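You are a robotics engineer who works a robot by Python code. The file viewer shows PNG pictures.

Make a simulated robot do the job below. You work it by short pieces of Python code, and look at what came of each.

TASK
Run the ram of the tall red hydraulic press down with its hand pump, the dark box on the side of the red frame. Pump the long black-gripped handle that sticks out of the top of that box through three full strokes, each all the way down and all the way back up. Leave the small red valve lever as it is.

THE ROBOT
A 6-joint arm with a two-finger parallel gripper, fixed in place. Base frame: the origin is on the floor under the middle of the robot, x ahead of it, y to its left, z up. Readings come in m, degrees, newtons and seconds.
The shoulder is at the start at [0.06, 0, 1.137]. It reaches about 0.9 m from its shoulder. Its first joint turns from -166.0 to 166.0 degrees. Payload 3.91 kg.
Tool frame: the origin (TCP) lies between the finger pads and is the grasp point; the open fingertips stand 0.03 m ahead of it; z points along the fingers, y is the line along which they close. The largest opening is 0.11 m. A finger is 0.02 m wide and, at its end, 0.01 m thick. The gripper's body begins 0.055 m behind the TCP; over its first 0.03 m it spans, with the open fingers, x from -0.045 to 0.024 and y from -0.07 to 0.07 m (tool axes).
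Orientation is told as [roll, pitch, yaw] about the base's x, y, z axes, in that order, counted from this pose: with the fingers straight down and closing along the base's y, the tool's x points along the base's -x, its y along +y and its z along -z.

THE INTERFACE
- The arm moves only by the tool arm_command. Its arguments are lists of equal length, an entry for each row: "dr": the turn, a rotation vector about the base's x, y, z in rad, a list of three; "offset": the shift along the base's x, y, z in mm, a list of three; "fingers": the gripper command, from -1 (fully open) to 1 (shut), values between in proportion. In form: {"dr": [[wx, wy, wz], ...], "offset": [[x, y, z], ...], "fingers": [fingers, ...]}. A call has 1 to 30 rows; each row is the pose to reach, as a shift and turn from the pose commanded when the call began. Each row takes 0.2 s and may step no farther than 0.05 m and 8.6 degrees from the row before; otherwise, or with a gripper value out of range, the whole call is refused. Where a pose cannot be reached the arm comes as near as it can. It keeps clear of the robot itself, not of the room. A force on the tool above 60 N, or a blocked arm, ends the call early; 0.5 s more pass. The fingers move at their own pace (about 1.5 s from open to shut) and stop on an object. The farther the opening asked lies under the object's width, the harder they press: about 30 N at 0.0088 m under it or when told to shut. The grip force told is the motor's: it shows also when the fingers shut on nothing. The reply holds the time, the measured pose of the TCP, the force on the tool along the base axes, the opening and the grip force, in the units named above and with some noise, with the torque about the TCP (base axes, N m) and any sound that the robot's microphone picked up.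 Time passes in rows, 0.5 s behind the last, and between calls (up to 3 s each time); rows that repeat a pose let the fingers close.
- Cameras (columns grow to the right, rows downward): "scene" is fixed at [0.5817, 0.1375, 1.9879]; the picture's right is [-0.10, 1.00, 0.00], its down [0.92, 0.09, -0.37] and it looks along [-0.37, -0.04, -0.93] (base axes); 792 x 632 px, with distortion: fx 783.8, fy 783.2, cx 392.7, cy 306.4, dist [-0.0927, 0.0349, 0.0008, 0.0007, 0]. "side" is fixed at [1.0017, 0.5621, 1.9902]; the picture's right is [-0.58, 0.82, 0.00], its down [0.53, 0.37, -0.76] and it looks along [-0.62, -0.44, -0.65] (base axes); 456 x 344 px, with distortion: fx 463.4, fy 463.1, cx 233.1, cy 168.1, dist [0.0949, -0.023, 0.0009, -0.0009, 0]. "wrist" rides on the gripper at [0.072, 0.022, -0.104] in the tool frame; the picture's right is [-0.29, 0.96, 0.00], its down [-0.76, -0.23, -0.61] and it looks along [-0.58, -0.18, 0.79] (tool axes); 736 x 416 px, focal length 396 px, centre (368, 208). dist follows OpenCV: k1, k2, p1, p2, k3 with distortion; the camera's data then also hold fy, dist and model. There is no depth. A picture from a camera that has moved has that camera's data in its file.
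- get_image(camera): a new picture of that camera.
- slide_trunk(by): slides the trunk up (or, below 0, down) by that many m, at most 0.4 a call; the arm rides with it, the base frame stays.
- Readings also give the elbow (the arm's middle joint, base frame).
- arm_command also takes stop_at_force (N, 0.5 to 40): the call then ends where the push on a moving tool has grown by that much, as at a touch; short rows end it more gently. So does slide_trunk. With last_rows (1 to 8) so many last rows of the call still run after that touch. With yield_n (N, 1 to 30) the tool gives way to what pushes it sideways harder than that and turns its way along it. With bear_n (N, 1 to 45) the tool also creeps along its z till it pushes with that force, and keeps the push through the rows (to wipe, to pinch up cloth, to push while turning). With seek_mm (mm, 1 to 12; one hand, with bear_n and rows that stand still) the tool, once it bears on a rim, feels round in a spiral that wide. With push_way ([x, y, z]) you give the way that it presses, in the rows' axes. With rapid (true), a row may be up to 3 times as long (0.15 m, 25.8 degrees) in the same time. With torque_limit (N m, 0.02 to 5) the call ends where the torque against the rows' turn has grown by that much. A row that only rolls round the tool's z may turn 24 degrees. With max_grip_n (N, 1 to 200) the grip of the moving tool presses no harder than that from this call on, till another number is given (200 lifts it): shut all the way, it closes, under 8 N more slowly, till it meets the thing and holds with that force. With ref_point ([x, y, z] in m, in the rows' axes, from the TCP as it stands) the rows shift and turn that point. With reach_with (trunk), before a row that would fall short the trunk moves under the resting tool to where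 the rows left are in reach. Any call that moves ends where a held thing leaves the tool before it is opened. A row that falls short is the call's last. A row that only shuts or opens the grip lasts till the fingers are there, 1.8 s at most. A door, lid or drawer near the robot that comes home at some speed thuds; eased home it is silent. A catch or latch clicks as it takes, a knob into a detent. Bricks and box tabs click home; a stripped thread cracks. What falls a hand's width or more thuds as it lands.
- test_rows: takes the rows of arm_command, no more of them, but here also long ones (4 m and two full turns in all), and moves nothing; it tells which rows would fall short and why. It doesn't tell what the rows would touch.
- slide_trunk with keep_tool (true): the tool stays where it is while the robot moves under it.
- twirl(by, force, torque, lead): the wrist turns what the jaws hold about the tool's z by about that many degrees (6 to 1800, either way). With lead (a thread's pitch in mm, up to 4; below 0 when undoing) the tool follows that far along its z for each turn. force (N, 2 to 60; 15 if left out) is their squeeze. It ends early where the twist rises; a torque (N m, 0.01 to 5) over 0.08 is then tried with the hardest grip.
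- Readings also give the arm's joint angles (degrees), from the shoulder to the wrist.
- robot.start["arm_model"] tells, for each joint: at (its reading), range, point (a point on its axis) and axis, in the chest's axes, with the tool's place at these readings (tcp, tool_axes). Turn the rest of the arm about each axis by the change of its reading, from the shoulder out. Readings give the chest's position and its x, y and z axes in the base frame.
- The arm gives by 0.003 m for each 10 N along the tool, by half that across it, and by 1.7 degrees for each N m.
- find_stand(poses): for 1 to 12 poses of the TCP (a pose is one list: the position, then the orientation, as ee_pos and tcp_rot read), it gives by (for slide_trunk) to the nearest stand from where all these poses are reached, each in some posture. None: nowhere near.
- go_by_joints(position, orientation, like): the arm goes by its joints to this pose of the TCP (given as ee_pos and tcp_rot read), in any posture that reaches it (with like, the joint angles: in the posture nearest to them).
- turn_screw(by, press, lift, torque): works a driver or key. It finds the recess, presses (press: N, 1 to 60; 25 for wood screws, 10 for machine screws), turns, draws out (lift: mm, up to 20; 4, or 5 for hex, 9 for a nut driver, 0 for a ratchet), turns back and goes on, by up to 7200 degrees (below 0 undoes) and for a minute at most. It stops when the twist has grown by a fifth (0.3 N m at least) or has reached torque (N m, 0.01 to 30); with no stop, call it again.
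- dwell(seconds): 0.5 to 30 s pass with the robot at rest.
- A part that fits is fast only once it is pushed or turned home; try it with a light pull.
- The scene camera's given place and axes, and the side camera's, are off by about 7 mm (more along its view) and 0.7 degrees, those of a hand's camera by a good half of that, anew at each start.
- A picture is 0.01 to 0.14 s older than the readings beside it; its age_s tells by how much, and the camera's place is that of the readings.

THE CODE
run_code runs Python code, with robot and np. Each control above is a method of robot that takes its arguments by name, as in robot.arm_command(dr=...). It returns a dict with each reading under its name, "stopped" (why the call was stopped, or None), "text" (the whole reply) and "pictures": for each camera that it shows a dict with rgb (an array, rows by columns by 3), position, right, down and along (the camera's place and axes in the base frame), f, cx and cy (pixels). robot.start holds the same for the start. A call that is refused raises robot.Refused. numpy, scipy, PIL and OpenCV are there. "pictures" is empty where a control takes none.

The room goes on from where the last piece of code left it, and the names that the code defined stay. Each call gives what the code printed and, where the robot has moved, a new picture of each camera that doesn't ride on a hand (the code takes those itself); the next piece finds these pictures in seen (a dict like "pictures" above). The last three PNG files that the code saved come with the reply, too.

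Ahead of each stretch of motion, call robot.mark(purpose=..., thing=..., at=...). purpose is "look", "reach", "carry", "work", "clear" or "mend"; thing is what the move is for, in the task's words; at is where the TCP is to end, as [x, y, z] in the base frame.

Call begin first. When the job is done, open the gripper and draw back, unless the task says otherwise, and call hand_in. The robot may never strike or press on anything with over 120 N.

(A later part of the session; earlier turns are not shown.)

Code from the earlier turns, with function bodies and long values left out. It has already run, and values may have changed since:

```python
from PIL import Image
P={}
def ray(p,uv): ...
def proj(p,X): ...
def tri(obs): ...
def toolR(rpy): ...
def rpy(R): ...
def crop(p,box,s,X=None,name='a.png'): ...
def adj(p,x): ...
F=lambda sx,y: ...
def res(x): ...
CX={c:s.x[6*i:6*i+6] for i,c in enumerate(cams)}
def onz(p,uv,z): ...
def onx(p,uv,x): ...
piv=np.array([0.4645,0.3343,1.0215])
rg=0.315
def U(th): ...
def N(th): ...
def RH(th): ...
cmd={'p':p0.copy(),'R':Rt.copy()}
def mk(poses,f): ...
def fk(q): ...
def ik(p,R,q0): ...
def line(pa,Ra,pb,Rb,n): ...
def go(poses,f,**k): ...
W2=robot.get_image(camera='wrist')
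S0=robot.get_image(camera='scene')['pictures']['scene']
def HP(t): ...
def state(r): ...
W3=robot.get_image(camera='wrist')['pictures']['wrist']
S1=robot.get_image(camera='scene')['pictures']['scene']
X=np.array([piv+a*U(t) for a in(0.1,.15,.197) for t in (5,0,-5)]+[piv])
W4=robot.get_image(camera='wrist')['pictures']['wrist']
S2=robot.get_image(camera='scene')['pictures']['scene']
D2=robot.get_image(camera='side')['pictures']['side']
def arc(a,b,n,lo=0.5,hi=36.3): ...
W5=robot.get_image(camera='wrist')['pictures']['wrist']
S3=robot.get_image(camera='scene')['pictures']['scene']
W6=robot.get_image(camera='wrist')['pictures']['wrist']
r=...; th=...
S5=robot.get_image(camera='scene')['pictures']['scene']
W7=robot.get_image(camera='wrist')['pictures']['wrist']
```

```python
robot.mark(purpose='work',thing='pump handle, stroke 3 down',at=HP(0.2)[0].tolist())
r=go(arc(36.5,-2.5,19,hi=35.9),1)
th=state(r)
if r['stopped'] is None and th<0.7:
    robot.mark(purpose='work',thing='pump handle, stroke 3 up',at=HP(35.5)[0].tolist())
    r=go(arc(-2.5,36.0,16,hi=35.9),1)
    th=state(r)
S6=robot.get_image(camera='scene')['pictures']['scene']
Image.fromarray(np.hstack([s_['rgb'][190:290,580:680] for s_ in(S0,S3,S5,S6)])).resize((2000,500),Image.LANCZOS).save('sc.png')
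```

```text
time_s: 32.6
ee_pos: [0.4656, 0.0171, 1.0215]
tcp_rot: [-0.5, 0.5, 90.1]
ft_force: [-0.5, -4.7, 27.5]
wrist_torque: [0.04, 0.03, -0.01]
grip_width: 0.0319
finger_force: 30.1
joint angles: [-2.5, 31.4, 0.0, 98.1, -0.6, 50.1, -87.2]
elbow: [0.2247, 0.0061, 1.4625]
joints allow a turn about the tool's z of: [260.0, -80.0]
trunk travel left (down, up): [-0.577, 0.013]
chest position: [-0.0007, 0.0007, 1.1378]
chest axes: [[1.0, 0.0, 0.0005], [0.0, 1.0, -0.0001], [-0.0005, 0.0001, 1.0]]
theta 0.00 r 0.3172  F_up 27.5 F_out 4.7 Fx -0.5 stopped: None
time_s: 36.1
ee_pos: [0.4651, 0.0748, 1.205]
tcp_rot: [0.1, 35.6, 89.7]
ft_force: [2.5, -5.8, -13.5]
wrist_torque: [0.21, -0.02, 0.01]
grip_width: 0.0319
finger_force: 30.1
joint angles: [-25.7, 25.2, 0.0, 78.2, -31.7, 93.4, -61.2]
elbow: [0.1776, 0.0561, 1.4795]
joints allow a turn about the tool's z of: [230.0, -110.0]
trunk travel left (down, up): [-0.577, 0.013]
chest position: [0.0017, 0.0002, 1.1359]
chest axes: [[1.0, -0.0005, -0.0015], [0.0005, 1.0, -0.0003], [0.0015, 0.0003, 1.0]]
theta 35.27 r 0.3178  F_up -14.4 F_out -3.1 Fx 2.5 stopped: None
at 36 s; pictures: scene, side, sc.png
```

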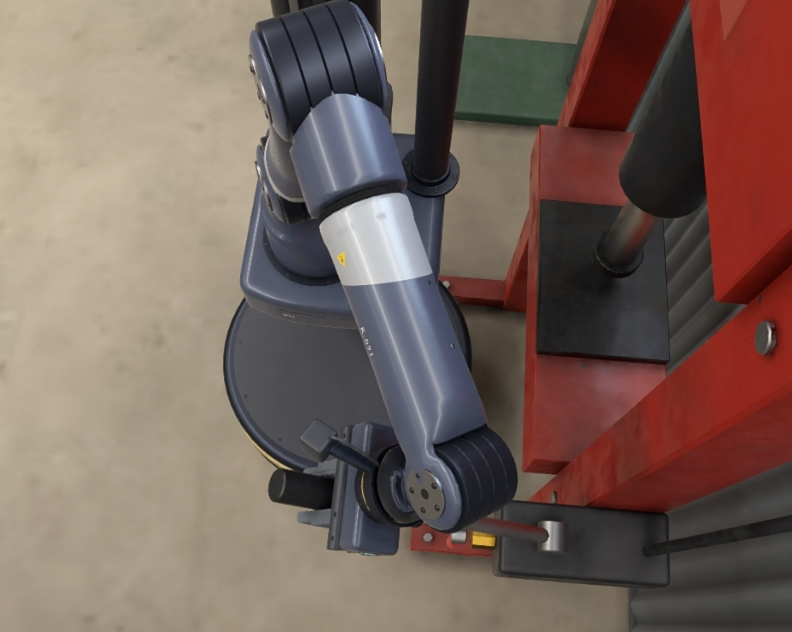

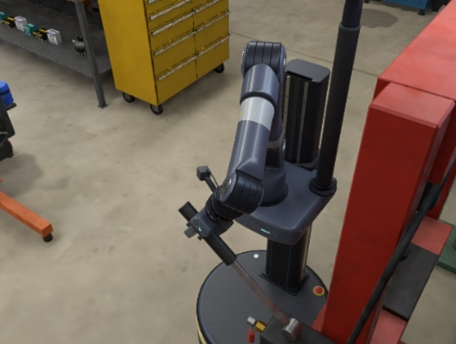

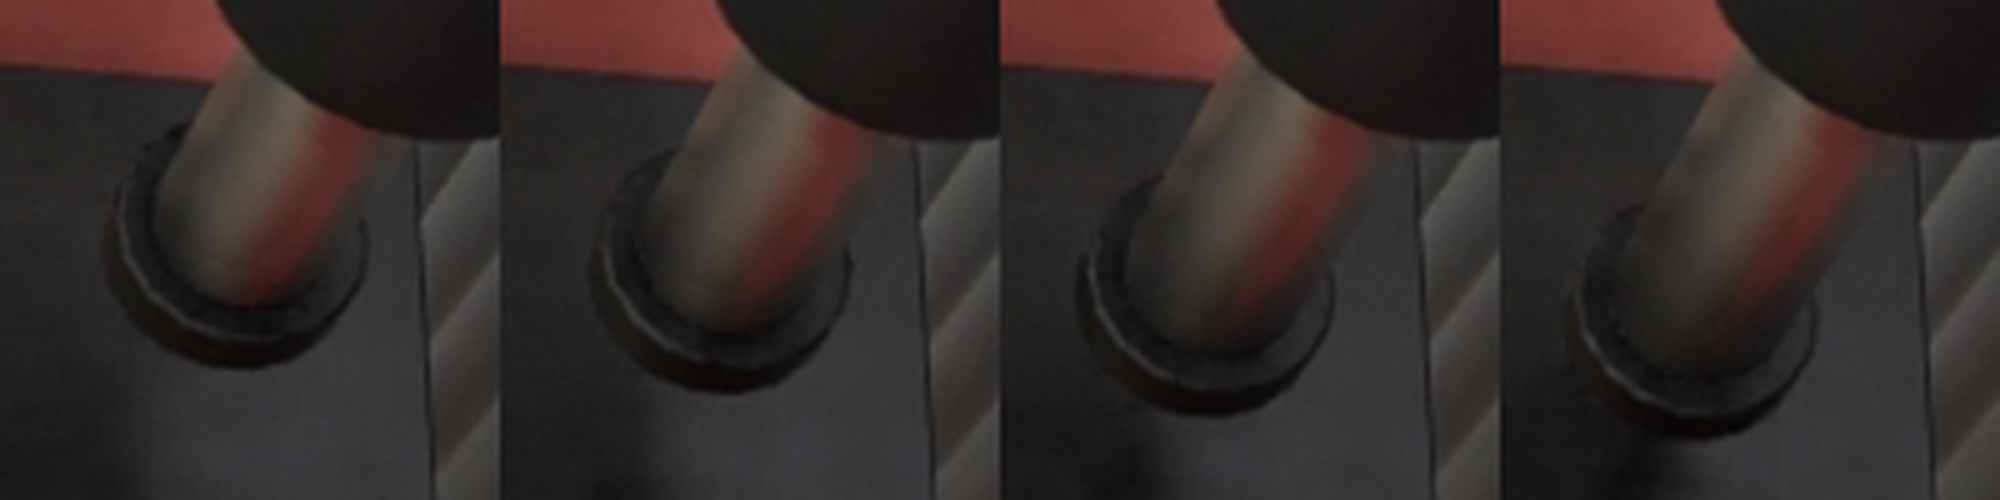

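```python
a=cmd['p'].copy();Rc=cmd['R'].copy()
b=a-0.08*N(36);c=a-0.08*N(36)+np.array([-0.02,0,0.07])
robot.mark(purpose='clear',thing='black-gripped pump handle',at=c.tolist())
poses=[(a,Rc)]
for i in range(1,11):
    t=i/10;s_=t*t*(3-2*t)
    poses.append(((1-s_)**2*a+2*s_*(1-s_)*b+s_**2*c,Rc))
fs=[-0.2]+list(np.linspace(-0.4,-1,4))+[-1]*6
t=robot.test_rows(**mk(poses,fs))['text'];print(t)
if 'every row is in reach' in t:
    r=go(poses,fs)
    S7=robot.get_image(camera='scene')['pictures']['scene'];D7=robot.get_image(camera='side')['pictures']['side']
    Image.fromarray(np.hstack([s_['rgb'][184:344,160:360] for s_ in(P['side'],D7)])).resize((1800,720),Image.LANCZOS).save('sd.png')
    Image.fromarray(np.hstack([s_['rgb'][190:290,580:680] for s_ in(S0,S6,S7)])).resize((1800,600),Image.LANCZOS).save('sc.png')
```

```text
would fall short: row 10, 11 (row 10: joint 5 at its end (1 is at the shoulder); short by 0.005 m and 0.0 degrees; no clear posture reaches the last pose from here; it does with the tool turned by [0.0, -12.0, 9.0] degrees about the base axes; with reach_with the robot looks for a place from which the rows are in reach)
at 36 s; pictures: scene, side
```

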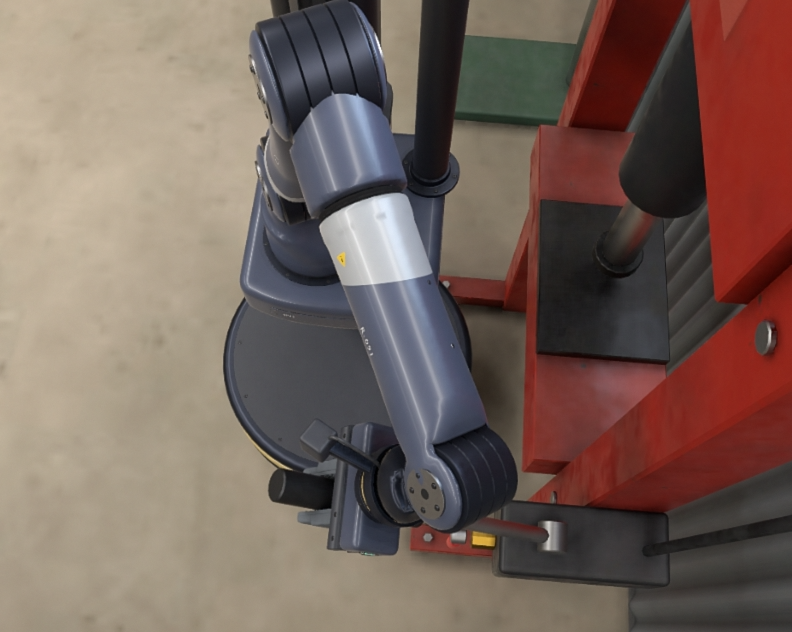

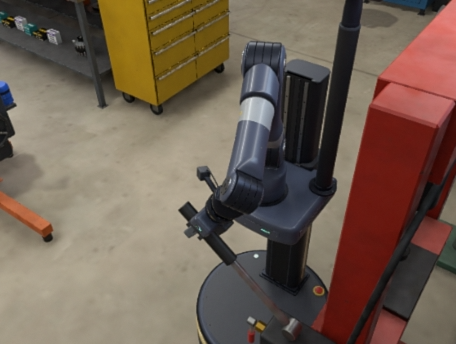

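```python
b=a-0.08*N(36);c=a-0.08*N(36)+np.array([0,0,0.065])
poses=[(a,Rc)]
for i in range(1,11):
    t=i/10;s_=t*t*(3-2*t)
    poses.append(((1-s_)**2*a+2*s_*(1-s_)*b+s_**2*c,RH(35.9-22*s_**1.5)))
t=robot.test_rows(**mk(poses,fs))['text'];print(t)
if 'every row is in reach' in t:
    robot.mark(purpose='clear',thing='black-gripped pump handle',at=c.tolist())
    r=go(poses,fs)
    S7=robot.get_image(camera='scene')['pictures']['scene'];D7=robot.get_image(camera='side')['pictures']['side']
    Image.fromarray(np.hstack([s_['rgb'][184:344,160:360] for s_ in(P['side'],D7)])).resize((1800,720),Image.LANCZOS).save('sd.png')
    Image.fromarray(np.hstack([s_['rgb'][190:290,580:680] for s_ in(S0,S6,S7)])).resize((1800,600),Image.LANCZOS).save('sc.png')
```

```text
every row is in reach
time_s: 40.0
ee_pos: [0.4641, 0.1253, 1.3388]
tcp_rot: [0.3, 13.9, 90.0]
ft_force: [0.0, -0.1, 0.3]
wrist_torque: [0.01, 0.0, 0.0]
grip_width: 0.1097
finger_force: 0.2
joint angles: [-23.3, 21.7, 0.0, 54.2, -13.5, 109.4, -70.6]
elbow: [0.1571, 0.0403, 1.487]
joints allow a turn about the tool's z of: [240.0, -100.0]
trunk travel left (down, up): [-0.577, 0.013]
chest position: [-0.0004, 0.0024, 1.1361]
chest axes: [[1.0, 0.0, -0.0005], [0.0, 1.0, -0.0008], [0.0005, 0.0008, 1.0]]
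at 40 s; pictures: scene, side, sd.png, sc.png
```

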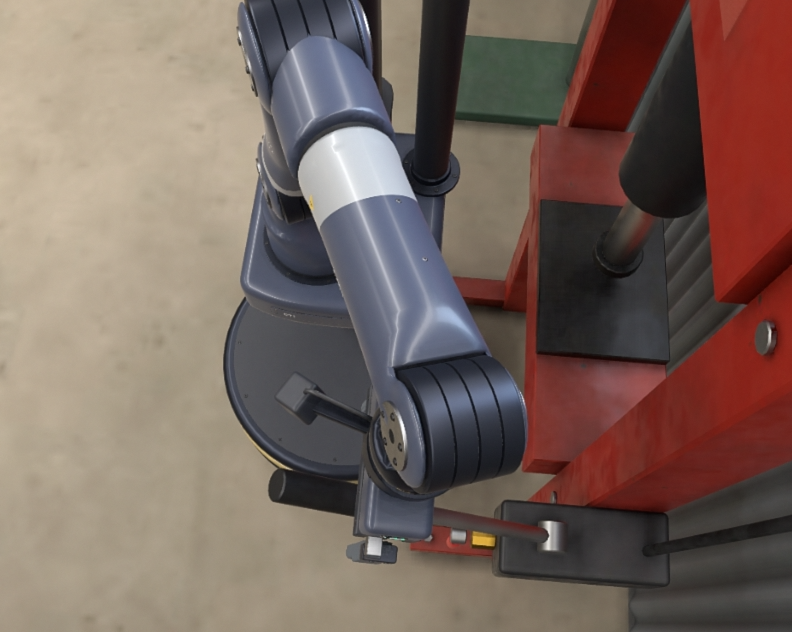

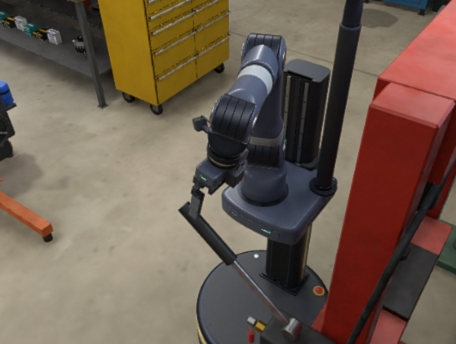

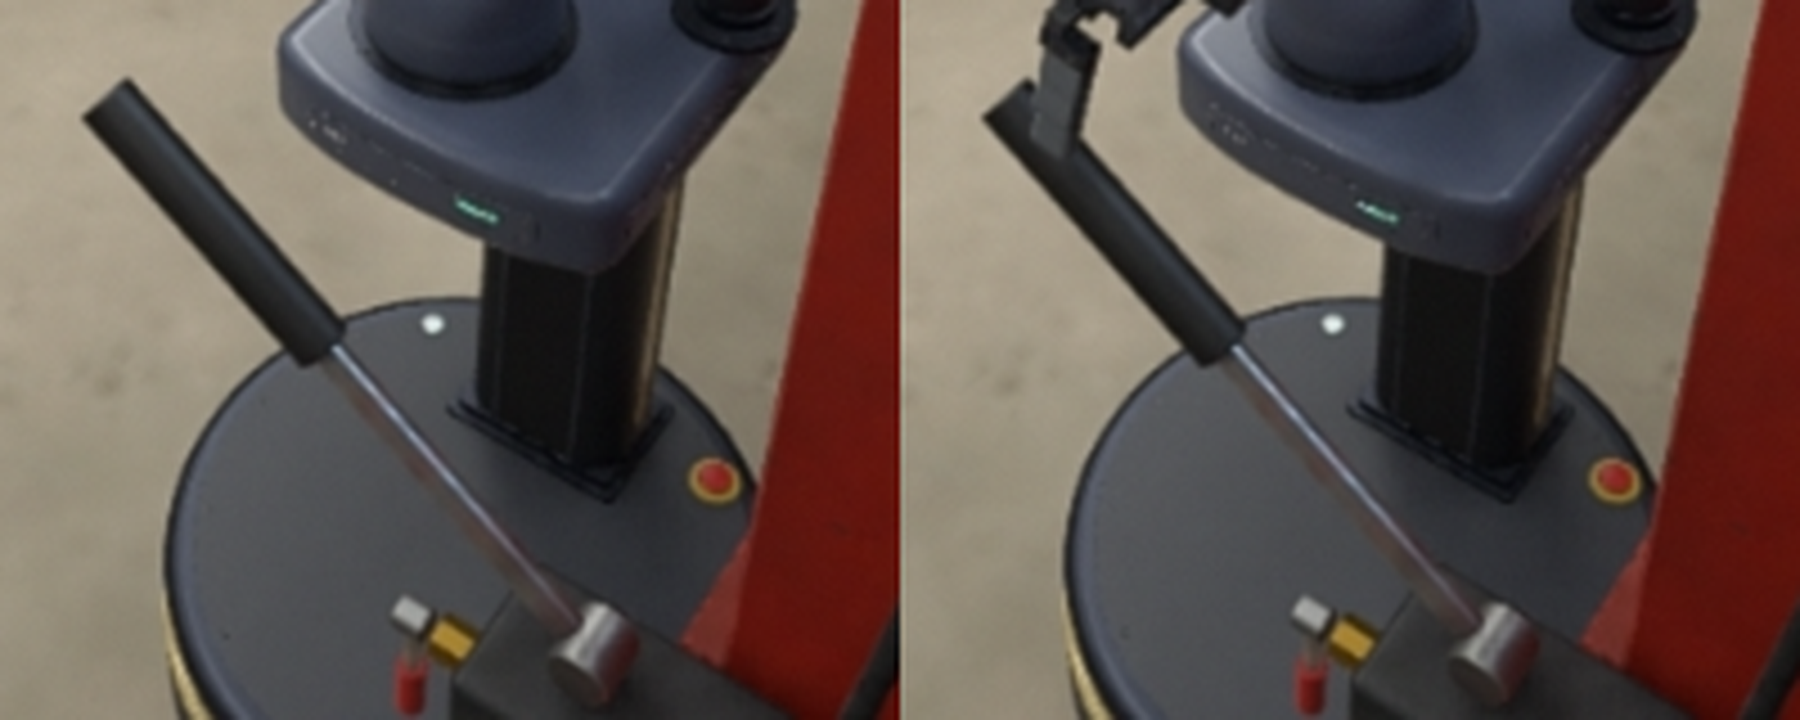

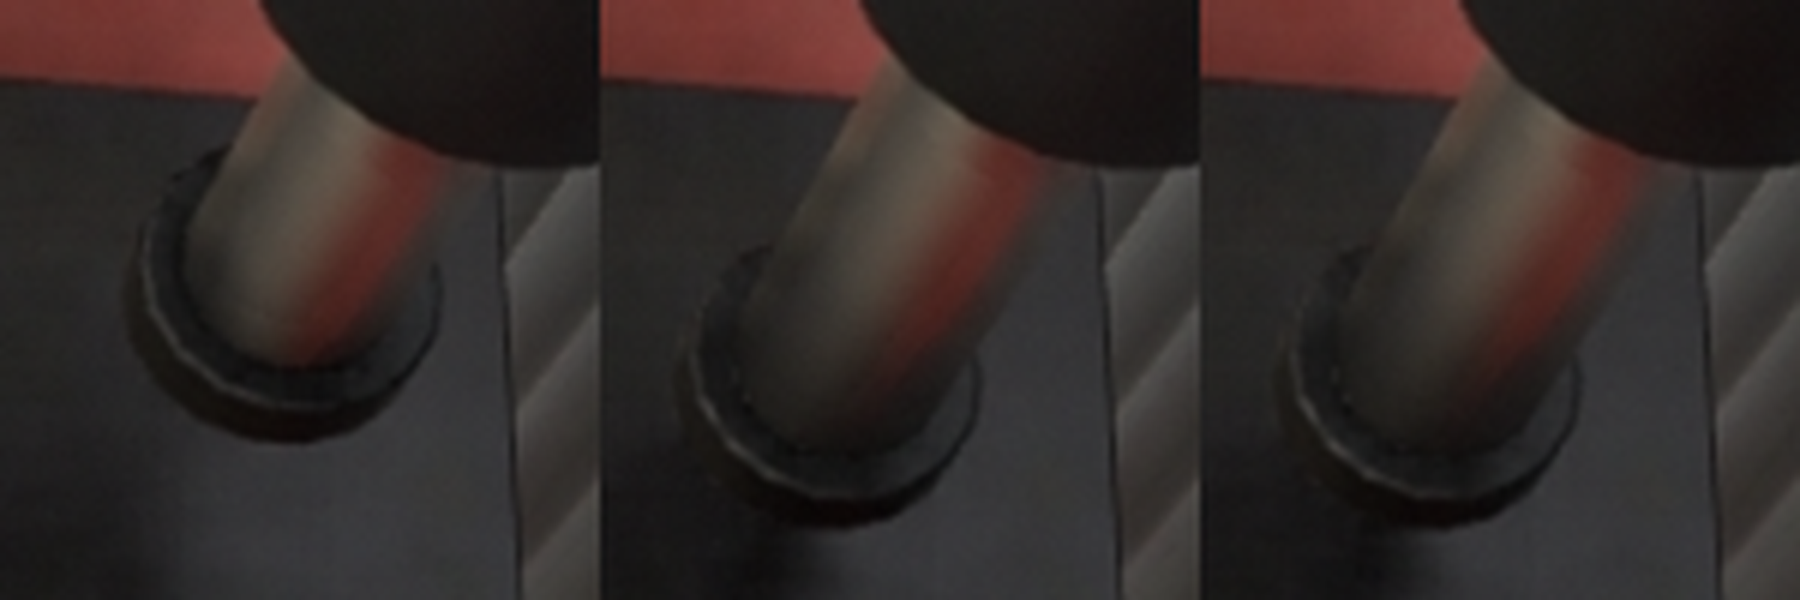

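Request:
hand_in()

```text
Handed in.
```

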